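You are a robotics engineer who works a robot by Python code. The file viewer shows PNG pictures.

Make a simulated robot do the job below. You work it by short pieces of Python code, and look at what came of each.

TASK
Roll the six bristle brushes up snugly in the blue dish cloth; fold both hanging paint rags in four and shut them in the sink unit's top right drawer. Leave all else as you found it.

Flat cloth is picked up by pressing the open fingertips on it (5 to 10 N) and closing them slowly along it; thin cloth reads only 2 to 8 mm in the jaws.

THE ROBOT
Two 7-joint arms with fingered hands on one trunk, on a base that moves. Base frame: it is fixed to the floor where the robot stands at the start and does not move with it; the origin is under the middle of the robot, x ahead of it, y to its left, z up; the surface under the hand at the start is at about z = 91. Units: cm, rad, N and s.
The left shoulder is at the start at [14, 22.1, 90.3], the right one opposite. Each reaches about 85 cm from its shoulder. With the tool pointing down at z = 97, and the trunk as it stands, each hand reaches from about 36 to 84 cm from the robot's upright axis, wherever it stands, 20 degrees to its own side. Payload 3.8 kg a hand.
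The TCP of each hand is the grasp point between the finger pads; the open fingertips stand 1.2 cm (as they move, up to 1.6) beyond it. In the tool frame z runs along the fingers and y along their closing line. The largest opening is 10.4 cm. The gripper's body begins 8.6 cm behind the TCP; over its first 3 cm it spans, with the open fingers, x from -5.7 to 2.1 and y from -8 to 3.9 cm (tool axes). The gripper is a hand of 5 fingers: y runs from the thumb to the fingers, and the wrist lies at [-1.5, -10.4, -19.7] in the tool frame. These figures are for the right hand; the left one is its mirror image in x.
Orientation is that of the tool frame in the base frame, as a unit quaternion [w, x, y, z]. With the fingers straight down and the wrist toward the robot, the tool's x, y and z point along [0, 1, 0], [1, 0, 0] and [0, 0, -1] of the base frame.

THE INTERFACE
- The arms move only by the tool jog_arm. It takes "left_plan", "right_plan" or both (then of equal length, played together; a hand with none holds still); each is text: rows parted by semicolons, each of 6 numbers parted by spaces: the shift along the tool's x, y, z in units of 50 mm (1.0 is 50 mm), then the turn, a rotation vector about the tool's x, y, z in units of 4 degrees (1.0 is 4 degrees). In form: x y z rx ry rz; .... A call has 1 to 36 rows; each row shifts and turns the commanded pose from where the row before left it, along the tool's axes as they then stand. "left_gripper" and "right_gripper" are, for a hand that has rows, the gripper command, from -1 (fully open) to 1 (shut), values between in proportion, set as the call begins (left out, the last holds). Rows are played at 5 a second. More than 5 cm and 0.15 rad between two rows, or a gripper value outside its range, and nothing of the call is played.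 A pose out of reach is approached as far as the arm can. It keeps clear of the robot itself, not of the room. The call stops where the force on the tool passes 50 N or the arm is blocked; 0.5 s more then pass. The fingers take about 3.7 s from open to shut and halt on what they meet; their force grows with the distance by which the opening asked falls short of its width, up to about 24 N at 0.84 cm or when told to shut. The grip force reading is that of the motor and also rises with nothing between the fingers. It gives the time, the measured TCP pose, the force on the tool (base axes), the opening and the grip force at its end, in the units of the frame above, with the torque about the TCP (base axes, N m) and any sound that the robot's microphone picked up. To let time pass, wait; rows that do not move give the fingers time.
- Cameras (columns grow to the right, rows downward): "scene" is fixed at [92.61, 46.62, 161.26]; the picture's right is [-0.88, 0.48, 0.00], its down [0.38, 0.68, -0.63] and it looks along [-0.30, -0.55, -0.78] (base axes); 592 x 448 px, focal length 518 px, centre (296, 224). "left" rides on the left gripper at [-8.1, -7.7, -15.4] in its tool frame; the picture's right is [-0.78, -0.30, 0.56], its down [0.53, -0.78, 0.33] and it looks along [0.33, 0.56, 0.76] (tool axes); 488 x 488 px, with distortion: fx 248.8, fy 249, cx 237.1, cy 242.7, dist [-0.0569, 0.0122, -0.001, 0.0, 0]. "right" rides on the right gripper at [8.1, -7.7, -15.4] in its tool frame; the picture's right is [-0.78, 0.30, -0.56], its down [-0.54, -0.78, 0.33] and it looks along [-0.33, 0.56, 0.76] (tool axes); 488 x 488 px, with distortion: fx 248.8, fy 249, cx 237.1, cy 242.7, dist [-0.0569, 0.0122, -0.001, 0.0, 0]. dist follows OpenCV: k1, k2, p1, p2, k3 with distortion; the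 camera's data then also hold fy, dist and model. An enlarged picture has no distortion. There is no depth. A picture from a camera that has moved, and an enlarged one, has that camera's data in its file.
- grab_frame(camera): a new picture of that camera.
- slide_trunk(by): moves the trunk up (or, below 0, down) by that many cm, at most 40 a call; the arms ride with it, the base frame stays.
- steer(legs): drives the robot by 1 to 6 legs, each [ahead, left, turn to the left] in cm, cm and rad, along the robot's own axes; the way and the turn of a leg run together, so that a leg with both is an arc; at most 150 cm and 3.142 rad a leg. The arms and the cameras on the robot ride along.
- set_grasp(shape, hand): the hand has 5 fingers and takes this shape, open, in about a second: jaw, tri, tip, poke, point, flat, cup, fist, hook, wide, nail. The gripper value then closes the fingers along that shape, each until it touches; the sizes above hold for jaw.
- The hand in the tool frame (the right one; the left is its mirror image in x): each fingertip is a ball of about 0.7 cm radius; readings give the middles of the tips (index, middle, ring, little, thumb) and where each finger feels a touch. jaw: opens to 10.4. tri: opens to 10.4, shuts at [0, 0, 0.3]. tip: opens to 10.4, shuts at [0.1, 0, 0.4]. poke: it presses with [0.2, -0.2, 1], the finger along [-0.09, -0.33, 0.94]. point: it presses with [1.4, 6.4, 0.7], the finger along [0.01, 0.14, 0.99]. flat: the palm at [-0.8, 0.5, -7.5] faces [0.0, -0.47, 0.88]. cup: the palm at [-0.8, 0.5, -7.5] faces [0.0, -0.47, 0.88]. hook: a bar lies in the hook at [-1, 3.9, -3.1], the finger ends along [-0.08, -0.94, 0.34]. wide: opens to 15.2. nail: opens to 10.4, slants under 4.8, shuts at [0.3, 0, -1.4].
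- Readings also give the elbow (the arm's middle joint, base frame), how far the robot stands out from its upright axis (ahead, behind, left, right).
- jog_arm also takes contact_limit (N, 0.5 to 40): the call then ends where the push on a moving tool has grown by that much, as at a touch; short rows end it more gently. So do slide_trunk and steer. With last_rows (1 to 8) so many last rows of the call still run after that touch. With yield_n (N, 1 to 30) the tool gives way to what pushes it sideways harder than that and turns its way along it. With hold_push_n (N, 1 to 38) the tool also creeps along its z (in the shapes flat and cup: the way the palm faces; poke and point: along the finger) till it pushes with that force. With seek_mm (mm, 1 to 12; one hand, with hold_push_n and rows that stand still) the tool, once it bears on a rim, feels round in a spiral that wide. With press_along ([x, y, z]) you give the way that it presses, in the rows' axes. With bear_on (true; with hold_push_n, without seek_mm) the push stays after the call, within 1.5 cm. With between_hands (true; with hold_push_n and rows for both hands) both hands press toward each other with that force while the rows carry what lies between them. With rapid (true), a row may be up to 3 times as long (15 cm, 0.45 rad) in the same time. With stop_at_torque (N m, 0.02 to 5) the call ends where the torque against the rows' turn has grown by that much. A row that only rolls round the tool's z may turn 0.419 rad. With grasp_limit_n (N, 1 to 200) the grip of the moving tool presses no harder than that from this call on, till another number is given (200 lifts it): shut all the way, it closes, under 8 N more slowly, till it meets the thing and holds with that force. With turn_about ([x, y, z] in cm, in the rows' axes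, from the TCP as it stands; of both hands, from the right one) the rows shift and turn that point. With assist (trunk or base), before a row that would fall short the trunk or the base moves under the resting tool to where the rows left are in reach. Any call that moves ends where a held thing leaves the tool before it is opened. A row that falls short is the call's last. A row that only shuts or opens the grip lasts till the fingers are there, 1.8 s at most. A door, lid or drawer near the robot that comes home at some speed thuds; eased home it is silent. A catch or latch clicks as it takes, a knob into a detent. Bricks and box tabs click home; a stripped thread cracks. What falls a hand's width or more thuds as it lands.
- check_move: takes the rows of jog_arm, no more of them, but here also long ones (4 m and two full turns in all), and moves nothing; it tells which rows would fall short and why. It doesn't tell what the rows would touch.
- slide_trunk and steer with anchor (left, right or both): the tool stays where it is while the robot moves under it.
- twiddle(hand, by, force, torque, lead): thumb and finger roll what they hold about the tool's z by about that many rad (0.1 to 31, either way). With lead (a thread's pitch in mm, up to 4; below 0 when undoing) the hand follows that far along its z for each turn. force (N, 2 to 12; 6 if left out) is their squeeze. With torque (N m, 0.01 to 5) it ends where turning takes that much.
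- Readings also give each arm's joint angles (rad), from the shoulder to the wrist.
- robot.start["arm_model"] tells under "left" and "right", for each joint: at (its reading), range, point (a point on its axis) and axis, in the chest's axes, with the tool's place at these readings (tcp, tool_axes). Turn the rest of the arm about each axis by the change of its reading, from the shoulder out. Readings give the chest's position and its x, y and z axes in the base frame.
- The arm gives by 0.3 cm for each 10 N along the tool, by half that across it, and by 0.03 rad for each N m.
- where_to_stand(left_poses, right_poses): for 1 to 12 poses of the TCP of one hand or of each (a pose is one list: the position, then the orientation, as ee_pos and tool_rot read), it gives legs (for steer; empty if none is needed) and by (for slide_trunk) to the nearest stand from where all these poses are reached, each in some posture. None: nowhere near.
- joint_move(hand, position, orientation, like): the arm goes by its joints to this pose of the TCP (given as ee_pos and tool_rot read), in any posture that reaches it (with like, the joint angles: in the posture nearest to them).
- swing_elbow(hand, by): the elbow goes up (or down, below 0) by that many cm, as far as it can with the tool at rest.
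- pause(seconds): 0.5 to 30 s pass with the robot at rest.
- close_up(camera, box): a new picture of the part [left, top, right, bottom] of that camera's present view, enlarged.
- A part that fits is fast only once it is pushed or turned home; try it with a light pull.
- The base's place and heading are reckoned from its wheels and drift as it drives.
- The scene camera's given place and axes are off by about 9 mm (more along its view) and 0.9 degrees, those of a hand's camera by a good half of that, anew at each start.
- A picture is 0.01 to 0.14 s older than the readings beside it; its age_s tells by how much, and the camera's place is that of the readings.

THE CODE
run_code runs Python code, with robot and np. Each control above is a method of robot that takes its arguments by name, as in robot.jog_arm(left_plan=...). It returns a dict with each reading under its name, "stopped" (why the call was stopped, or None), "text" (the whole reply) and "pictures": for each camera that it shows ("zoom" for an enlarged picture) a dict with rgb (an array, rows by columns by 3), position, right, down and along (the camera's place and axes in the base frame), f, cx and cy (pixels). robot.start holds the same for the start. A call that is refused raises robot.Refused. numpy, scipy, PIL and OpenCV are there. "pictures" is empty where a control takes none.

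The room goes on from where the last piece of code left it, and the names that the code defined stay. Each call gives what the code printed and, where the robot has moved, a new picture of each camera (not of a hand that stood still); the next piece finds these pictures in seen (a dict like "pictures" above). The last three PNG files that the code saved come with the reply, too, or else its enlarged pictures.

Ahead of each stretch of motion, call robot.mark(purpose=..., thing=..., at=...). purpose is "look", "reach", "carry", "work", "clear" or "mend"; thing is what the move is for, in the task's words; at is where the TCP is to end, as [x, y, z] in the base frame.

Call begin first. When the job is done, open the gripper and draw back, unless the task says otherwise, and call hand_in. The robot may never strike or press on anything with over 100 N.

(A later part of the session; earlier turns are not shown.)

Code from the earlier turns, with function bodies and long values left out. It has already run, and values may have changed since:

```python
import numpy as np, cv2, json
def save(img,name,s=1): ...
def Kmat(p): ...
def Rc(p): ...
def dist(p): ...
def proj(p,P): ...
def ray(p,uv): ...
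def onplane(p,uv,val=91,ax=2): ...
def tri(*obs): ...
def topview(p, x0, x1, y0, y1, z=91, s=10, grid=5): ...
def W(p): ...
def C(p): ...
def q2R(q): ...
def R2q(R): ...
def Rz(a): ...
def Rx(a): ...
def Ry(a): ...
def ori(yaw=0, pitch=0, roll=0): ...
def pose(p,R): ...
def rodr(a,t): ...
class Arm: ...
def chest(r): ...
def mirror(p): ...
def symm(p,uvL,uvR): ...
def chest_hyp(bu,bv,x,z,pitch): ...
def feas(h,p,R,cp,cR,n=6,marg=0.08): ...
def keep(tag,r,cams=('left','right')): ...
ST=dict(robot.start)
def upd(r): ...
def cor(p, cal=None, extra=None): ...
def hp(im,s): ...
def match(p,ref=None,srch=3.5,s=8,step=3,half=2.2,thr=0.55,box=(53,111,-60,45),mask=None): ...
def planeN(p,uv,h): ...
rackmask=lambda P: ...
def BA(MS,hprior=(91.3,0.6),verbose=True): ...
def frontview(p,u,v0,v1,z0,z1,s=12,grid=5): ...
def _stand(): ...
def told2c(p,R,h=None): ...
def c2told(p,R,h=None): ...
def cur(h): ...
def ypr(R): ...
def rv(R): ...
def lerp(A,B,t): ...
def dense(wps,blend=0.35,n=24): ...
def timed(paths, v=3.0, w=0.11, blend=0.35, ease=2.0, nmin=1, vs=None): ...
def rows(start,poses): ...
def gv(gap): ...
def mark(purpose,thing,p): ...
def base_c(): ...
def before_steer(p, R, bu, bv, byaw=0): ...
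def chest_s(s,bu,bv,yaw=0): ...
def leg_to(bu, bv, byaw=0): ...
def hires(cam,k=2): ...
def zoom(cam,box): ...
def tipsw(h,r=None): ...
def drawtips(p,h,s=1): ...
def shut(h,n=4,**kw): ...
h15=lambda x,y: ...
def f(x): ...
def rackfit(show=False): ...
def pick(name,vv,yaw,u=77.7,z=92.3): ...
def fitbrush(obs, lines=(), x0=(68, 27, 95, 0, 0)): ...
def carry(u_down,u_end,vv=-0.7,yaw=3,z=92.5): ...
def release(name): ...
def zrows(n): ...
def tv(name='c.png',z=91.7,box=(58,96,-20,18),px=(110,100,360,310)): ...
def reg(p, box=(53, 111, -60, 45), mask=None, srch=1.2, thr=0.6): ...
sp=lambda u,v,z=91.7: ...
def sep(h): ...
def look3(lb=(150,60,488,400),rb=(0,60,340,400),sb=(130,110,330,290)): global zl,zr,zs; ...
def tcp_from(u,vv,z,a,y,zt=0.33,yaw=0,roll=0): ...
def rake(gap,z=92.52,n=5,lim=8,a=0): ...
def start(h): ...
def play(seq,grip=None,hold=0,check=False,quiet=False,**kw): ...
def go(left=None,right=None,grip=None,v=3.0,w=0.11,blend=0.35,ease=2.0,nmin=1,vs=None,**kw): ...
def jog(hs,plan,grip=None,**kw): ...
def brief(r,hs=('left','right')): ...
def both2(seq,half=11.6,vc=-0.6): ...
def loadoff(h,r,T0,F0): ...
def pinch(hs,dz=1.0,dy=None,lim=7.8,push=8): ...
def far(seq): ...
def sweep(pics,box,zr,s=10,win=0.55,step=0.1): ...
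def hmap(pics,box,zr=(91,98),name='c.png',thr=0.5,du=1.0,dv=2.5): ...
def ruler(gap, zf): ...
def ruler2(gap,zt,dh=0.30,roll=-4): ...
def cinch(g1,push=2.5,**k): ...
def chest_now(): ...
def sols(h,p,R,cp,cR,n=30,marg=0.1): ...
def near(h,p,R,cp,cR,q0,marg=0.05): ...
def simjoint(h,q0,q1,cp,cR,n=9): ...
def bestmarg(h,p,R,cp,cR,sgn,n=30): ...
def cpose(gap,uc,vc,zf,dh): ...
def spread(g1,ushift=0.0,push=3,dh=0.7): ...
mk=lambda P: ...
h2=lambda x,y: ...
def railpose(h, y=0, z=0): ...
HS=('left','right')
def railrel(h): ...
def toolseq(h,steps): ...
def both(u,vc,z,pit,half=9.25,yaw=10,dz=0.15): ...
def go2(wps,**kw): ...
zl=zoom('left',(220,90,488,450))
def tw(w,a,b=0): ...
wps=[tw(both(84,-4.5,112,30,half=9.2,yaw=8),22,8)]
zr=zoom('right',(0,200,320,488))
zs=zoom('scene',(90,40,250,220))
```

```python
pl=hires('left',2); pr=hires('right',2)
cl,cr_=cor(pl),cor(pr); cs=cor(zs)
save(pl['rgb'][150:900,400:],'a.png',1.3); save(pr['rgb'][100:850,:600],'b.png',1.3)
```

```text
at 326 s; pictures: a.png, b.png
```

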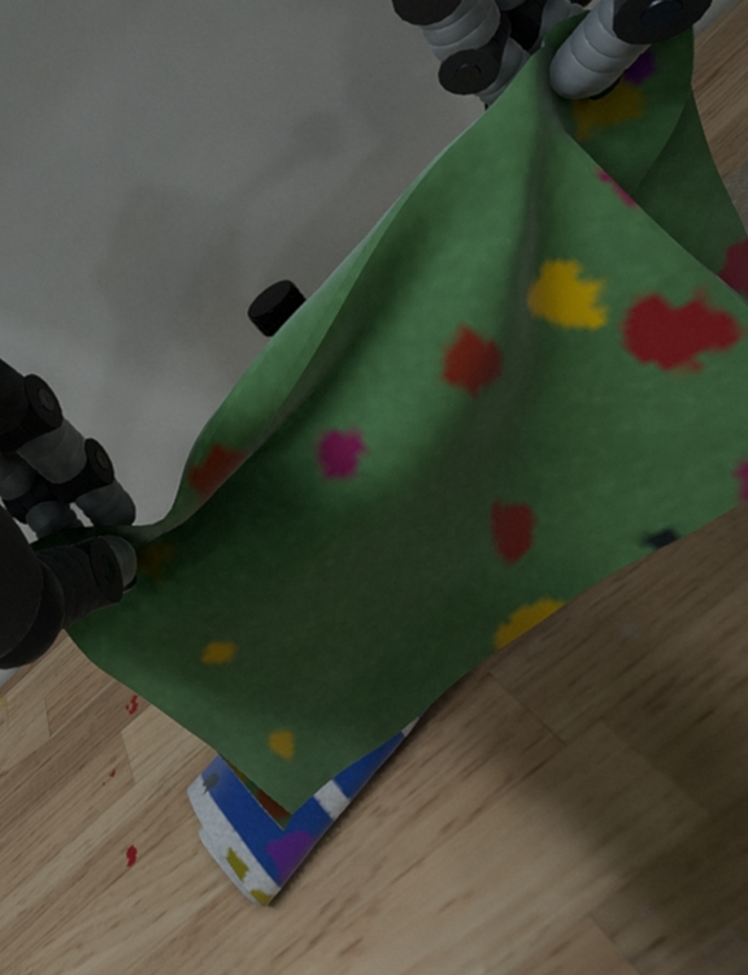

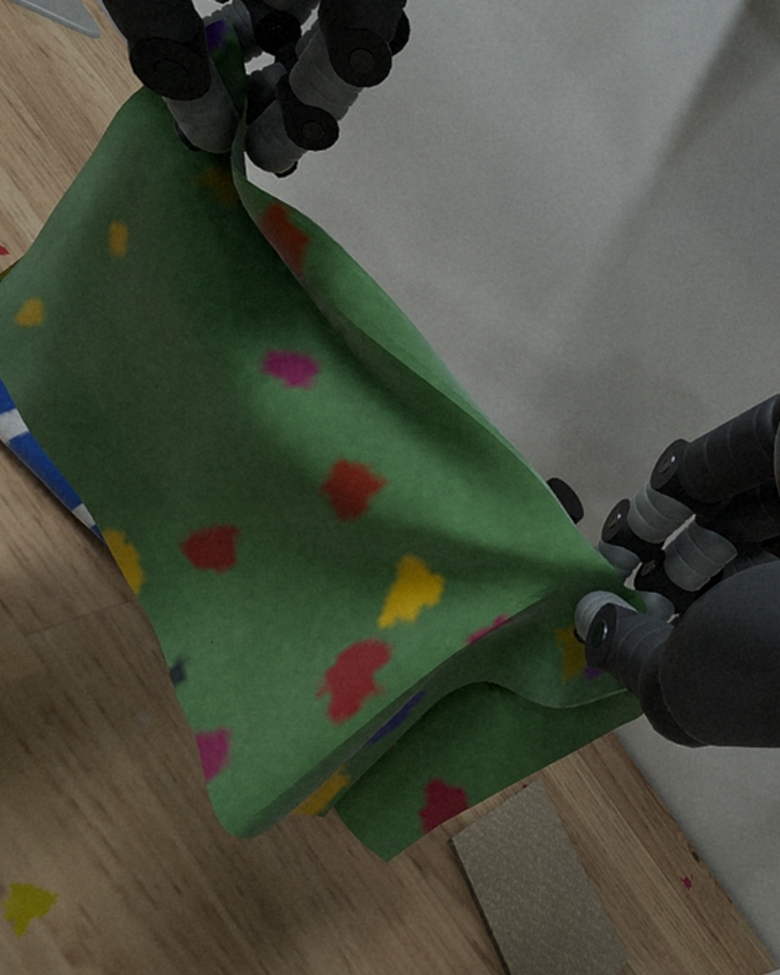

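```python
fl=lambda x,y:(x/1.3+400,y/1.3+150); fr=lambda x,y:(x/1.3,y/1.3+100)
for k,a,b in(('black(edge)',(660,540),(178,672)),('yellow(edge)',(530,628),(128,565)),('red3',(513,531),(210,547)),('bigred',(680,332),(355,680)),('yel2',(282,743),(30,313)),('yel1',(218,653),(119,239)),('mag1',(341,454),(291,369))):
    print(k,tri((cl,fl(*a)),(cr_,fr(*b))))
print('LL corner',tri((cl,fl(292,815)),(cs,(586/1.7,737/1.7))))
for nm,uv in(('front corner',(328,815)),('rear corner',(387,860)),('bulge low',(240,838))): print(nm,onplane(cr_,fr(*uv),98.3,2).round(1))
```

```text
black(edge) (array([81.76, -6.89, 99.99]), array([0.03, 0.03]))
yellow(edge) (array([83.  , -2.6 , 99.01]), array([0.06, 0.06]))
red3 (array([ 83.1 ,  -4.11, 102.58]), array([0.05, 0.05]))
bigred (array([ 82.19, -10.38, 105.29]), array([0.02, 0.02]))
yel2 (array([ 83.35,   5.98, 101.69]), array([0.09, 0.09]))
yel1 (array([ 83.3 ,   4.95, 106.48]), array([0.06, 0.06]))
mag1 (array([ 83.39,  -1.79, 108.83]), array([0.04, 0.04]))
LL corner (array([83.39,  7.9 , 98.63]), array([0.05, 0.05]))
front corner [ 84.4 -13.7  98.3]
rear corner [ 85.4 -16.4  98.3]
bulge low [ 81.5 -12.3  98.3]
at 326 s; pictures: none, as the robot has not moved
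```

```python
kw=dict(half=9.2,yaw=8)
wps=[tw(both(86,-7.5,105.2,28,**kw),28,8),tw(both(85.3,-5,103.9,28,**kw),28,8),tw(both(83.8,-1.8,103.2,29,**kw),28,8)]
go2(wps,check=True)
r=go2(wps,v=1.3,ease=2,hold=2,blend=0.4)
print({h:sep(h) for h in HS})
zr=zoom('right',(0,200,320,488)); save(zr['rgb'],'a.png',2)
zs=zoom('scene',(90,60,250,240)); save(zs['rgb'],'c.png',1.7)
```

```text
check 7 rows: every row is in reach
stopped: None t 329.4
  left uvz [ 83.8    7.54 103.15] ypr [-14.9  28.5   3.8] F [0.4 0.1 0.1] gap 0.07 grip 12.0 q [ 1.26  0.77 -1.24  1.92  0.36 -1.    1.02]
  right uvz [ 83.94 -10.94 103.31] ypr [ 33.1  26.  -12.8] F [ 0.1 -0.9 -0.9] gap 0.48 grip 12.3 q [ 1.73  0.94 -1.76  1.88  0.69 -0.55  0.78]
   > left_mean force: [0.39, -0.02, 0.14]
   > right_mean force: [-0.3, -0.66, -1.08]
{'left': array([1.48, 1.7 ]), 'right': array([1.59, 1.52])}
at 329 s; pictures: scene, right, left, a.png, c.png
```

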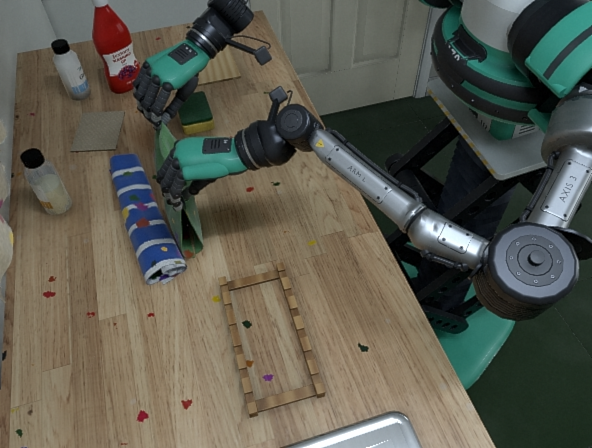

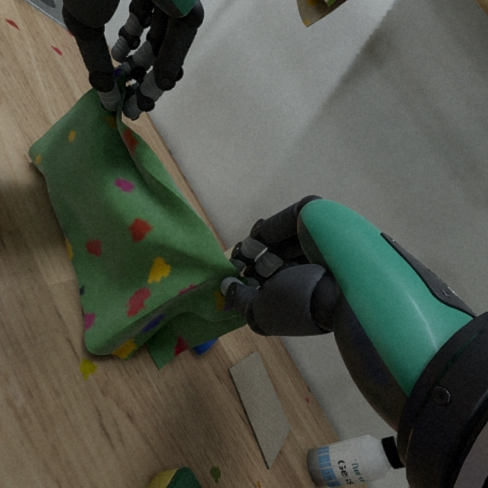

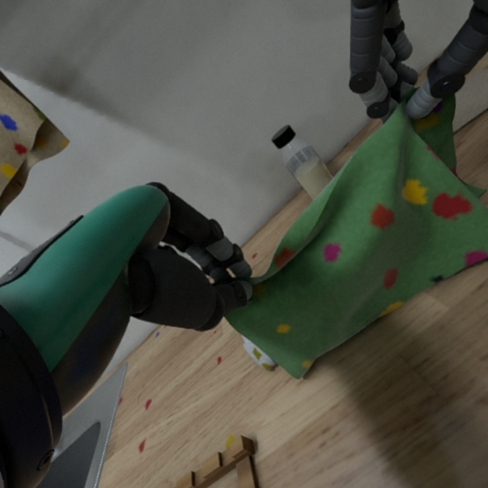

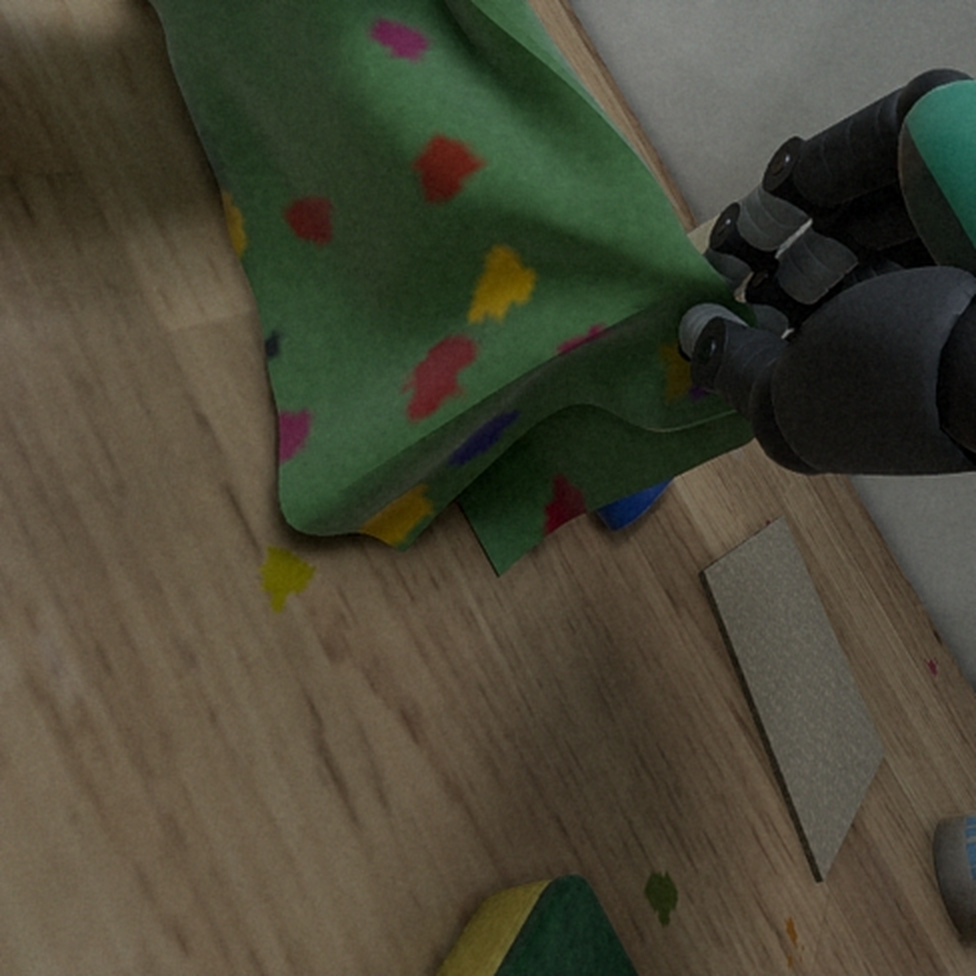

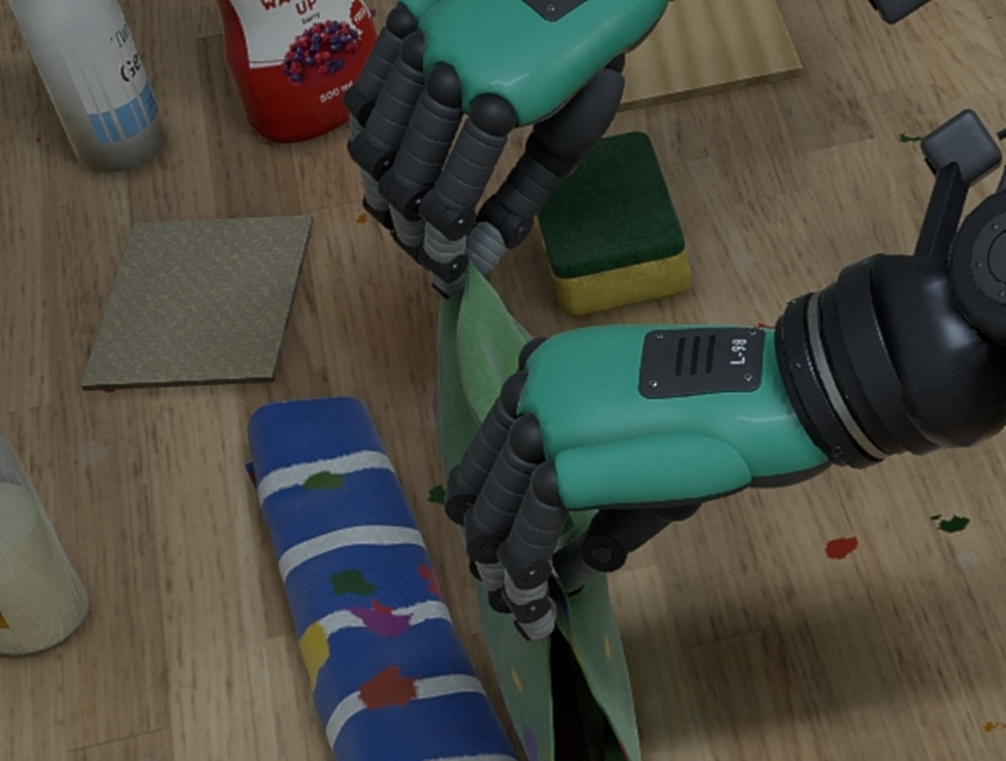

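```python
wps=[tw(both(78,0.0,102.3,30,**kw),27,8),tw(both(73,0.4,98.6,34,**kw),22,6),tw(both(68.8,0.4,93.9,38,**kw),15,3)]
go2(wps,check=True)
r=go2(wps,v=1.4,ease=2,hold=2,blend=0.4)
print({h:sep(h) for h in HS}); print(tipsw('left')[[0,1,4]].round(2),tipsw('right')[[0,1,4]].round(2))
look3(lb=(150,120,488,460),rb=(0,120,340,460),sb=(130,110,330,290))
```

```text
check 9 rows: every row is in reach
stopped: None t 333.1
  left uvz [68.77  9.77 93.9 ] ypr [-10.5  37.8   2.2] F [ 0.5  0.  -0.1] gap 0.07 grip 12.3 q [ 0.8   1.03 -1.37  2.37 -0.43 -1.14  1.49]
  right uvz [68.84 -8.71 94.12] ypr [20.2 36.7 -8.9] F [-0.  -0.3 -0.6] gap 0.48 grip 11.9 q [ 1.2   1.07 -1.74  2.37 -0.37 -1.04  1.5 ]
   > left_mean force: [0.55, 0.02, 0.11]
   > right_mean force: [-0.14, -0.26, -0.69]
{'left': array([1.48, 1.7 ]), 'right': array([1.43, 1.55])}
[[69.39  9.06 93.96]
 [69.78 10.67 94.03]
 [68.43  9.96 93.27]] [[70.03 -7.61 94.68]
 [69.92 -9.41 94.34]
 [68.84 -8.29 94.27]]
at 333 s; pictures: scene, right, left, a.png, b.png, c.png
```

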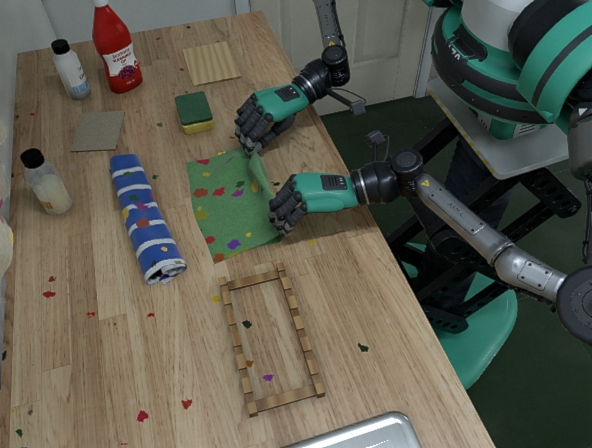

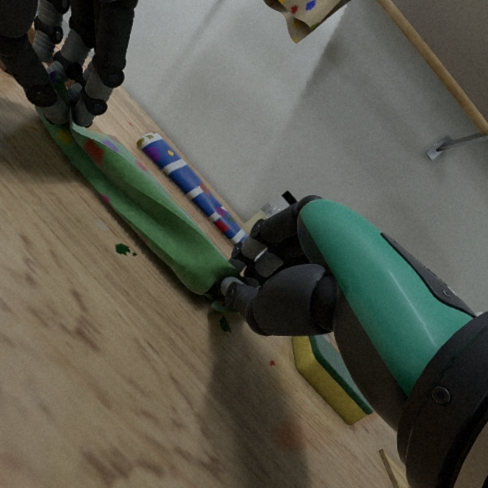

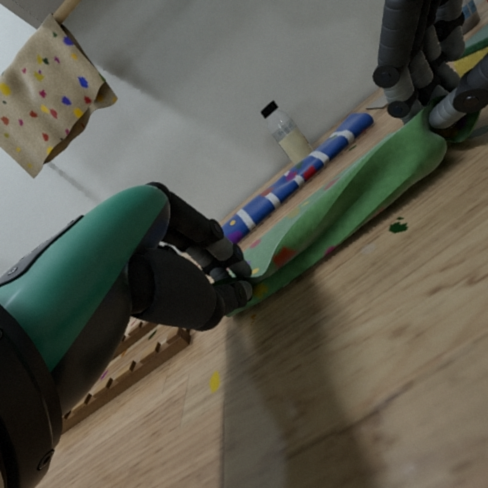

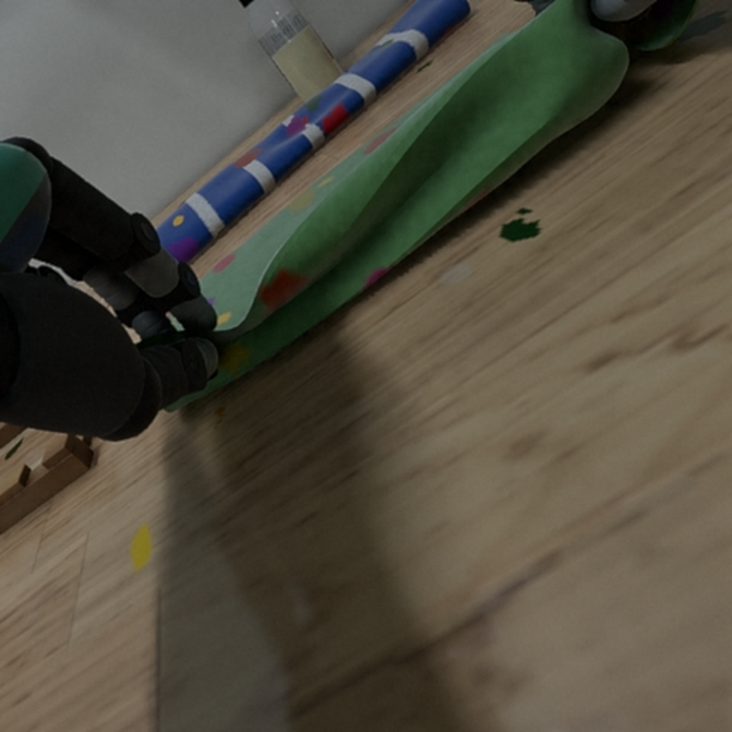

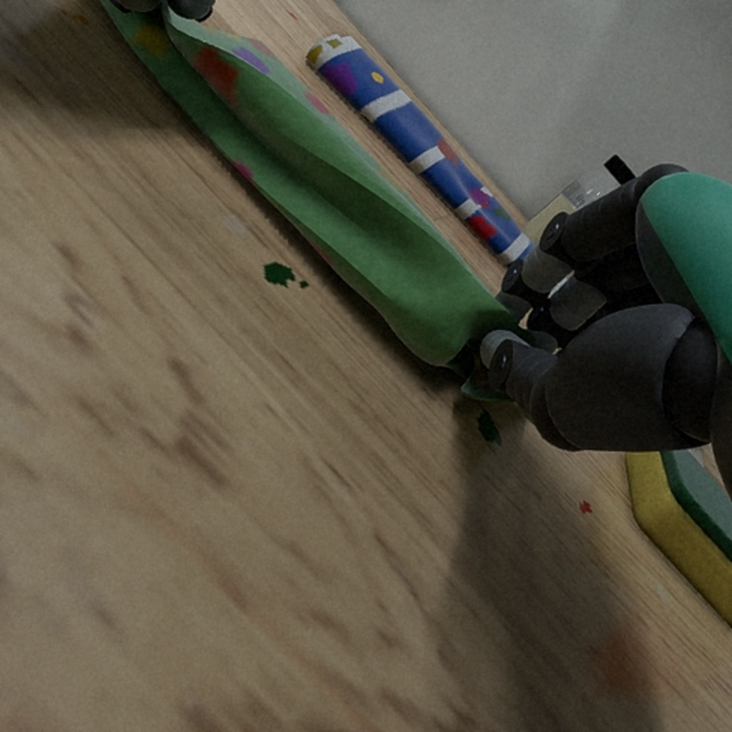

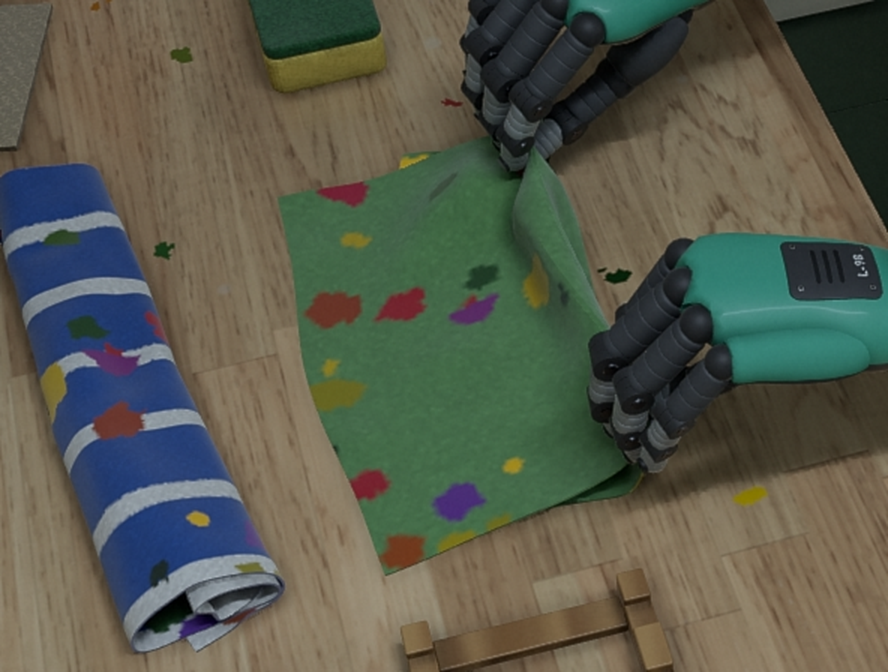

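```python
z=zoom('scene',(180,135,290,265)); save(z['rgb'],'a.png',2.2)
zs=tv('c.png',z=91.5,box=(60,90,-18,18))
z=zoom('right',(130,220,270,330)); save(z['rgb'],'b.png',2)
```

```text
at 333 s; pictures: a.png, c.png, b.png
```

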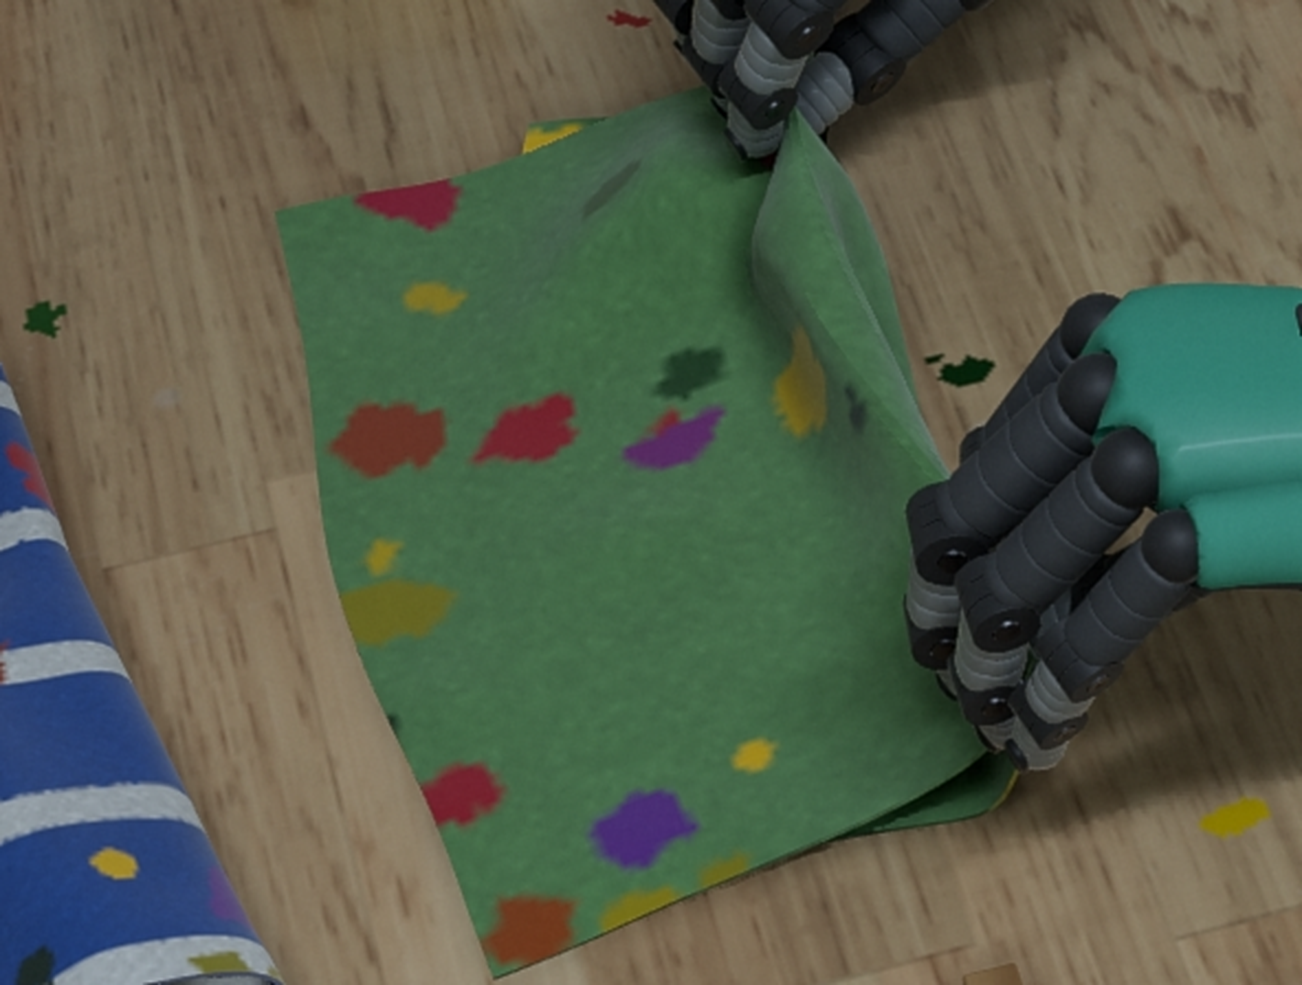

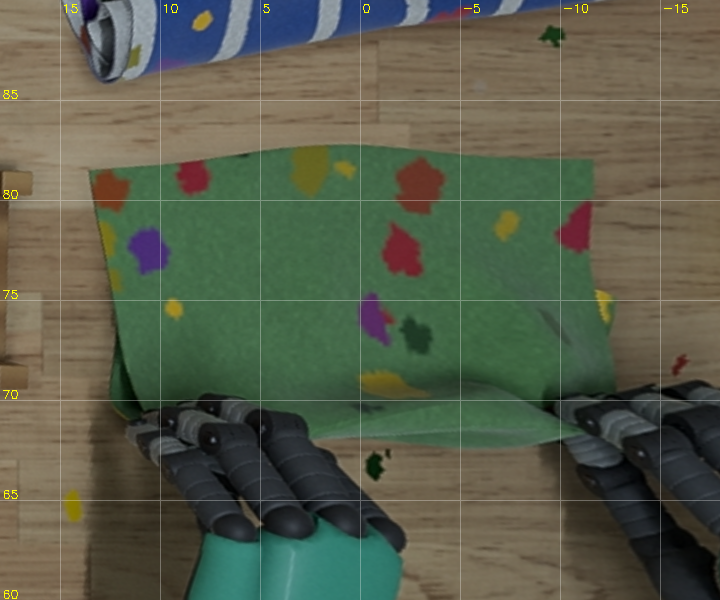

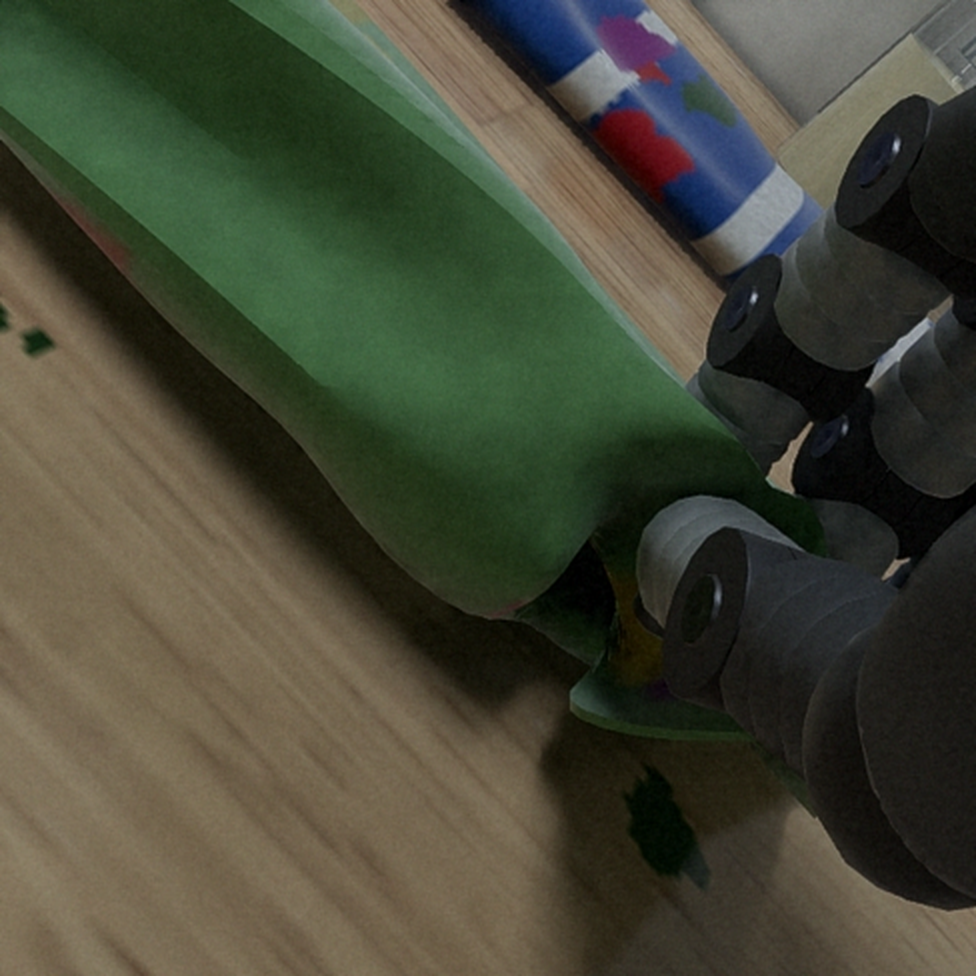

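```python
wps=[tw(both(68.5,0.4,99.5,24,**kw),24,10),tw(both(64,0.4,98,10,**kw),26,14),tw(both(60.5,0.4,93.6,6,**kw),26,16)]
go2(wps,check=True)
wps2=[tw(both(68.5,0.4,99.5,24,**kw),24,10),tw(both(65,0.4,97.5,16,**kw),26,14),tw(both(62.5,0.4,93.6,14,**kw),26,16)]
go2(wps2,check=True)
print(ST['stands out'],ST['left_elbow'],ST['right_elbow'])
```

```text
check 9 rows: every row is in reach
check 8 rows: every row is in reach
[48.0, 38.0, 52.0, 52.0] [47.0, 36.99, 107.39] [31.7, -53.7, 112.51]
at 333 s; pictures: scene
```

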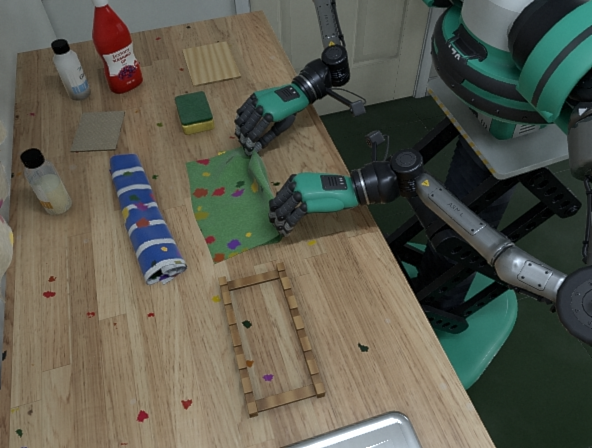

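```python
mark('work','green paint rag',(60.5,9.6,93.6))
r=go2(wps[:2],v=1.3,w=0.09,ease=2,hold=1,blend=0.4)
print({h:sep(h) for h in HS})
look3(lb=(150,120,488,460),rb=(0,120,340,460),sb=(150,110,350,290))
```

```text
stopped: None t 335.4
  left uvz [64.02  9.82 98.1 ] ypr [-21.9   9.8   2.4] F [ 1.  -0.1  0.2] gap 0.07 grip 11.1 q [ 1.13  1.09 -1.23  2.48  0.62 -1.24  1.02]
  right uvz [64.08 -8.66 98.26] ypr [33.5  8.9 -4. ] F [-0.1 -0.8 -1.4] gap 0.48 grip 11.8 q [ 1.61  1.12 -1.67  2.44  0.78 -0.98  0.94]
{'left': array([1.48, 1.7 ]), 'right': array([1.43, 1.55])}
at 335 s; pictures: scene, right, left, a.png, b.png, c.png
```

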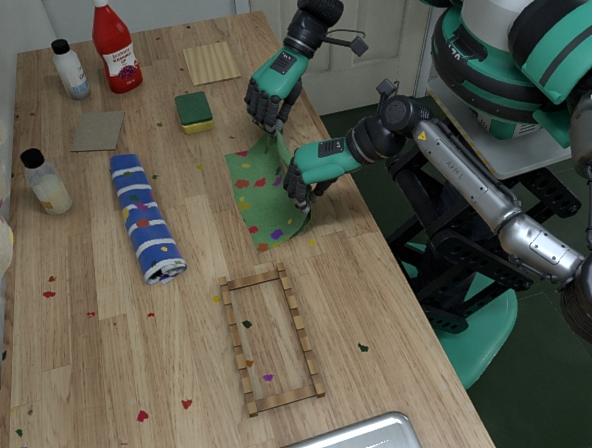

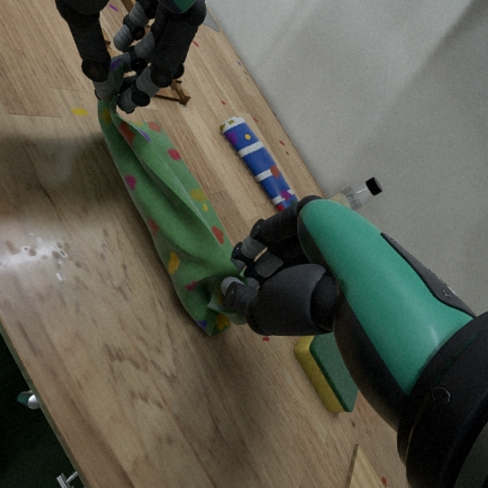

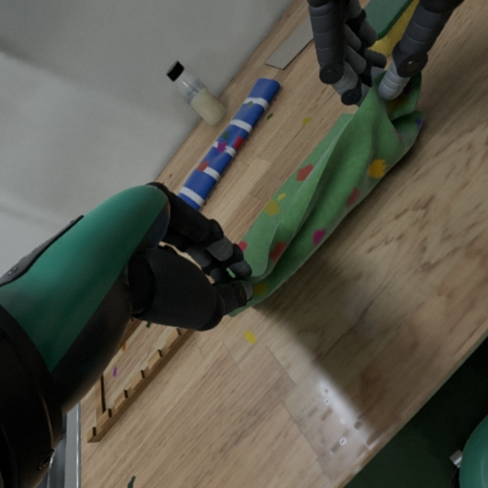

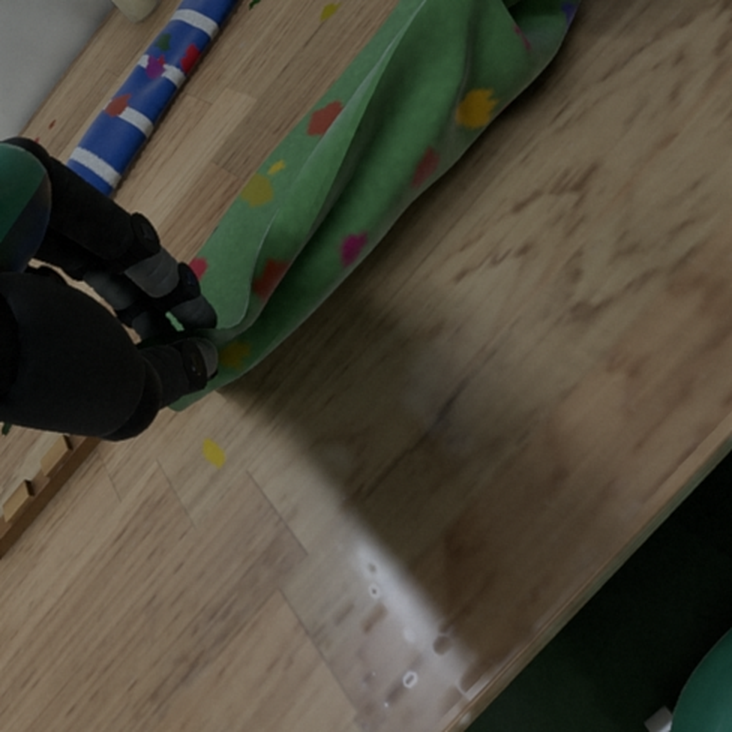

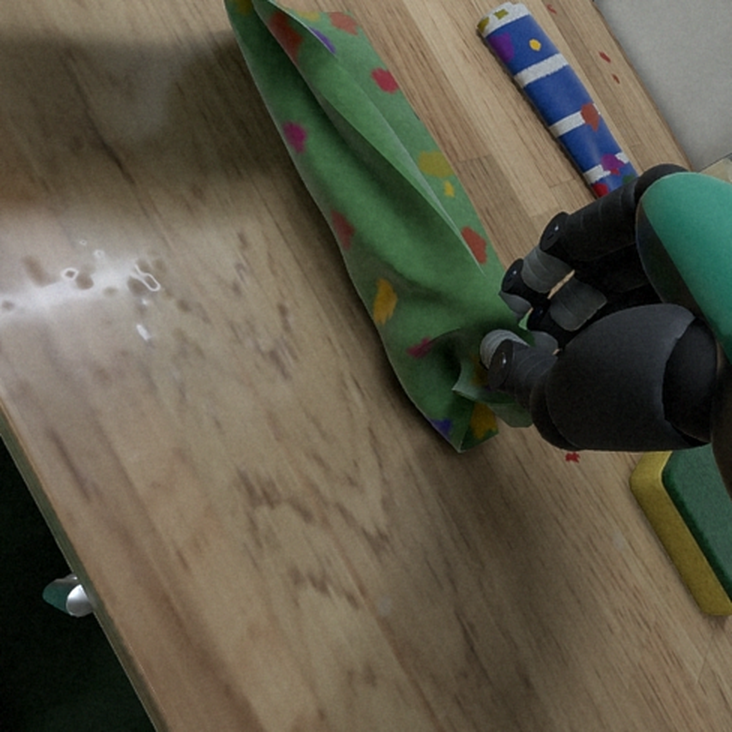

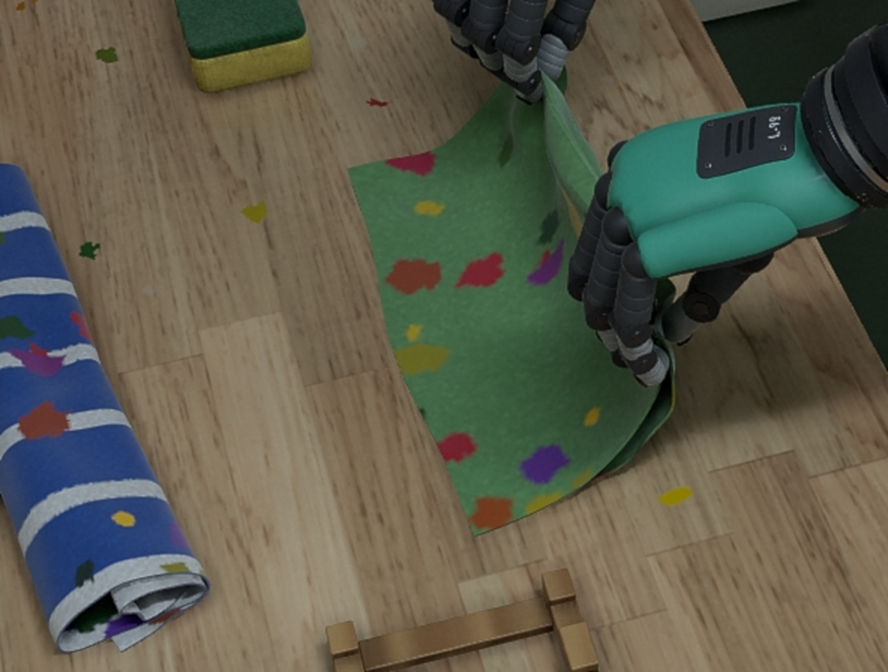

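```python
cl,cr_,cs=cor(zl),cor(zr),cor(zs)
print('lower corner',onplane(cr_,h15(497,432),91.4,2).round(1),'bend',onplane(cr_,h15(460,452),91.8,2).round(1),'upper corner',onplane(cs,h15(349,168),91.4,2).round(1),onplane(cs,h15(475,535),91.4,2).round(1))
z=zoom('right',(160,250,280,360)); save(z['rgb'],'a.png',2)
z=zoom('left',(330,50,450,190)); save(z['rgb'],'b.png',2)
z=zoom('scene',(245,190,325,260)); save(z['rgb'],'c.png',1.6)
print(tipsw('right').round(2),ST['right_fingertips'])
```

```text
lower corner [ 67.5 -12.1  91.4] bend [ 64.8 -11.5  91.8] upper corner [ 74.3 -11.5  91.4] [74.  13.6 91.4]
[[ 65.16  -7.34  98.1 ]
 [ 65.26  -9.17  98.03]
 [ 66.42 -10.3   98.72]
 [ 67.41 -11.27 100.06]
 [ 64.07  -8.23  98.35]] [[0.52, 1.59, 0.37], [-1.05, 0.65, 0.41], [-2.68, 1.08, -0.11], [-4.13, 1.56, -1.29], [0.36, 0.24, -0.08]]
at 335 s; pictures: a.png, b.png, c.png
```

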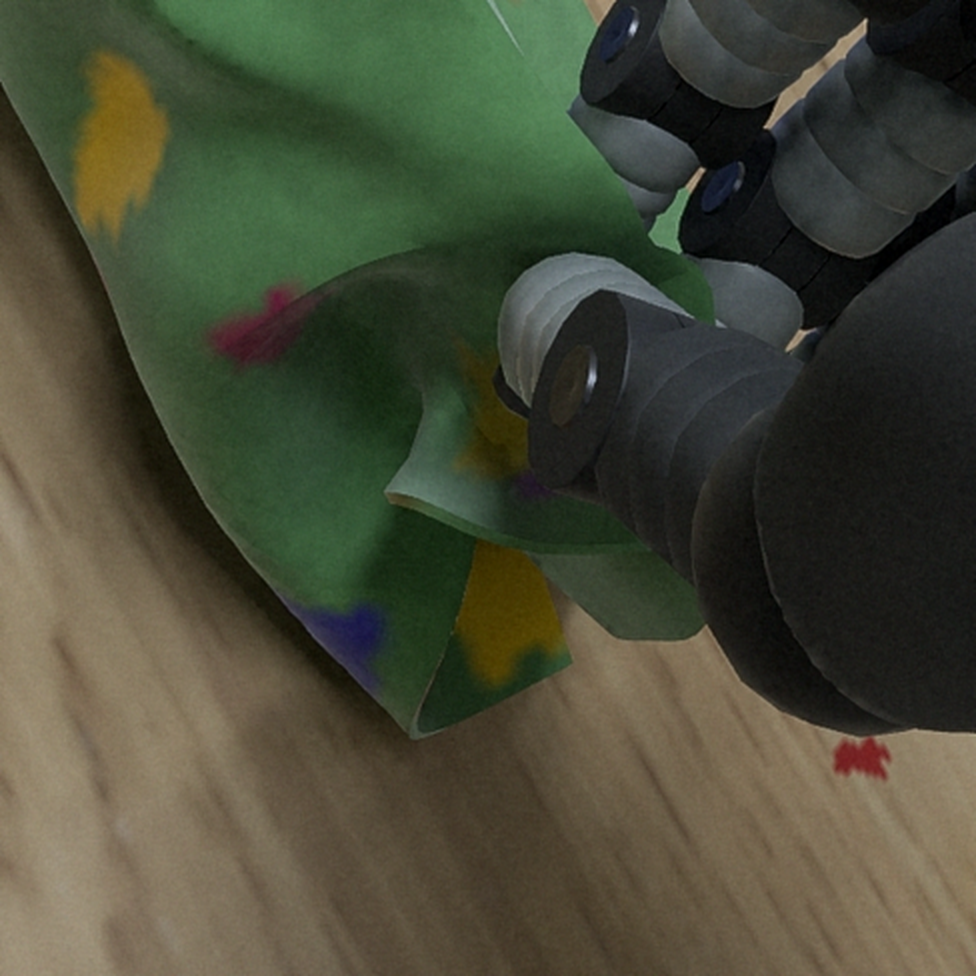

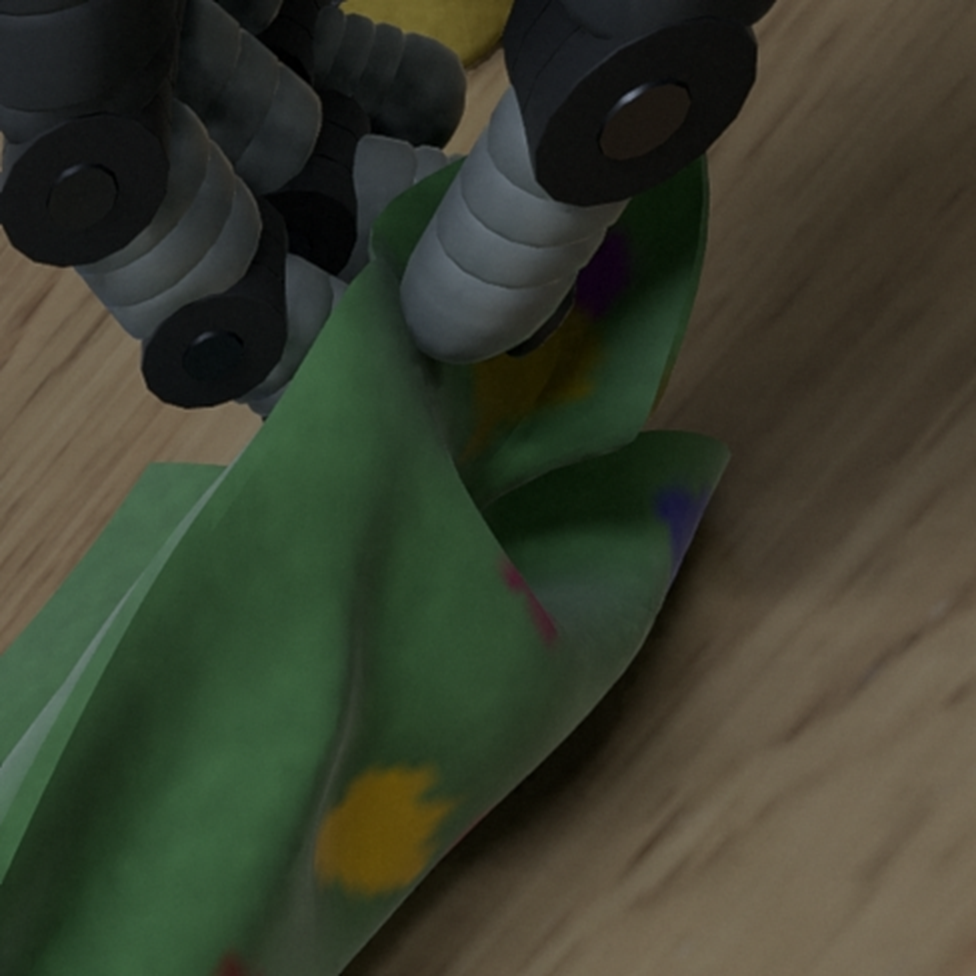

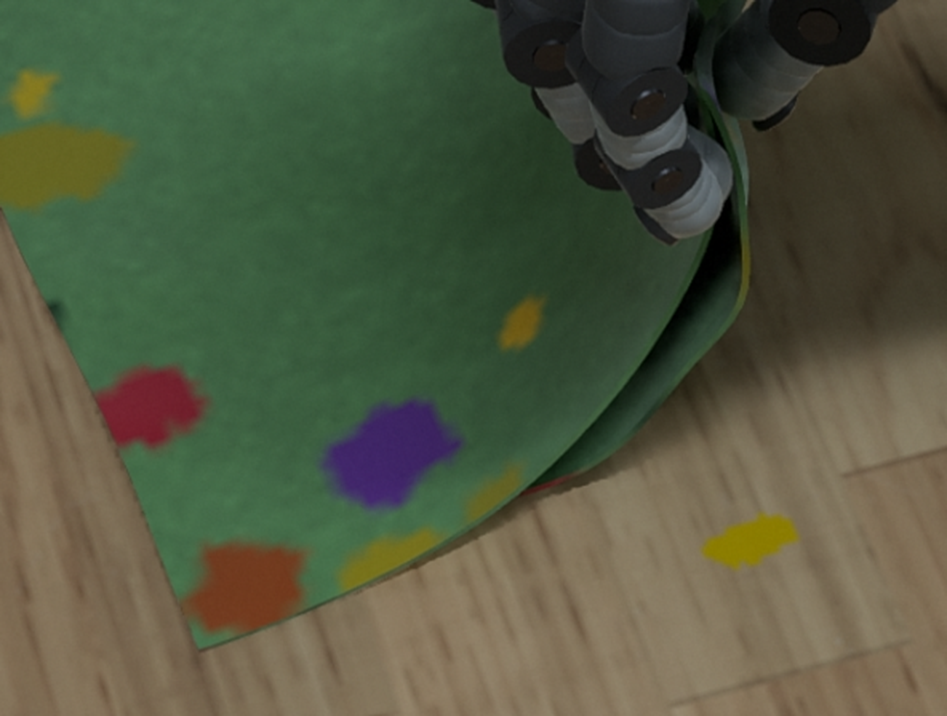

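```python
mark('mend','green paint rag',(80,-8.7,107.5))
def both2(u,vc,z,pit,yr,yl=-15,half=9.1,rr=0):
    return {'left':(np.array([u,vc+half,z]),ori(yl,pit,2)),'right':(np.array([u,vc-half,z+0.15]),ori(yr,pit,rr))}
wps=[both2(70,0.4,104.5,10,52,-20,rr=-4),both2(79,0.4,107.5,10,70,-15,rr=-4)]
go2(wps,check=True)
r=go2(wps,v=1.7,w=0.08,ease=2,hold=3,blend=0.4)
print({h:sep(h) for h in HS})
zr=zoom('right',(0,150,330,488)); save(zr['rgb'],'b.png',1.8)
zl=zoom('left',(200,40,488,420)); save(zl['rgb'],'a.png',1.8)
zs=zoom('scene',(120,60,280,260)); save(zs['rgb'],'c.png',1.5)
```

```text
check 9 rows: every row is in reach
stopped: None t 338.7
  left uvz [ 79.05   9.7  107.49] ypr [-15.1  10.1   2.1] F [0.7 0.  0.3] gap 0.07 grip 11.9 q [ 1.4   0.78 -1.13  1.93  0.87 -1.32  0.8 ]
  right uvz [ 79.18  -8.67 107.67] ypr [69.9 10.  -3.8] F [ 0.1 -1.4 -1.4] gap 0.48 grip 11.9 q [ 1.7   0.82 -1.48  1.56  1.97 -0.95 -0.61]
   > left_mean force: [0.87, -0.01, 0.18]
   > right_mean force: [-0.12, -1.36, -1.31]
{'left': array([1.45, 1.73]), 'right': array([1.45, 1.55])}
at 340 s; pictures: scene, right, left, b.png, a.png, c.png
```

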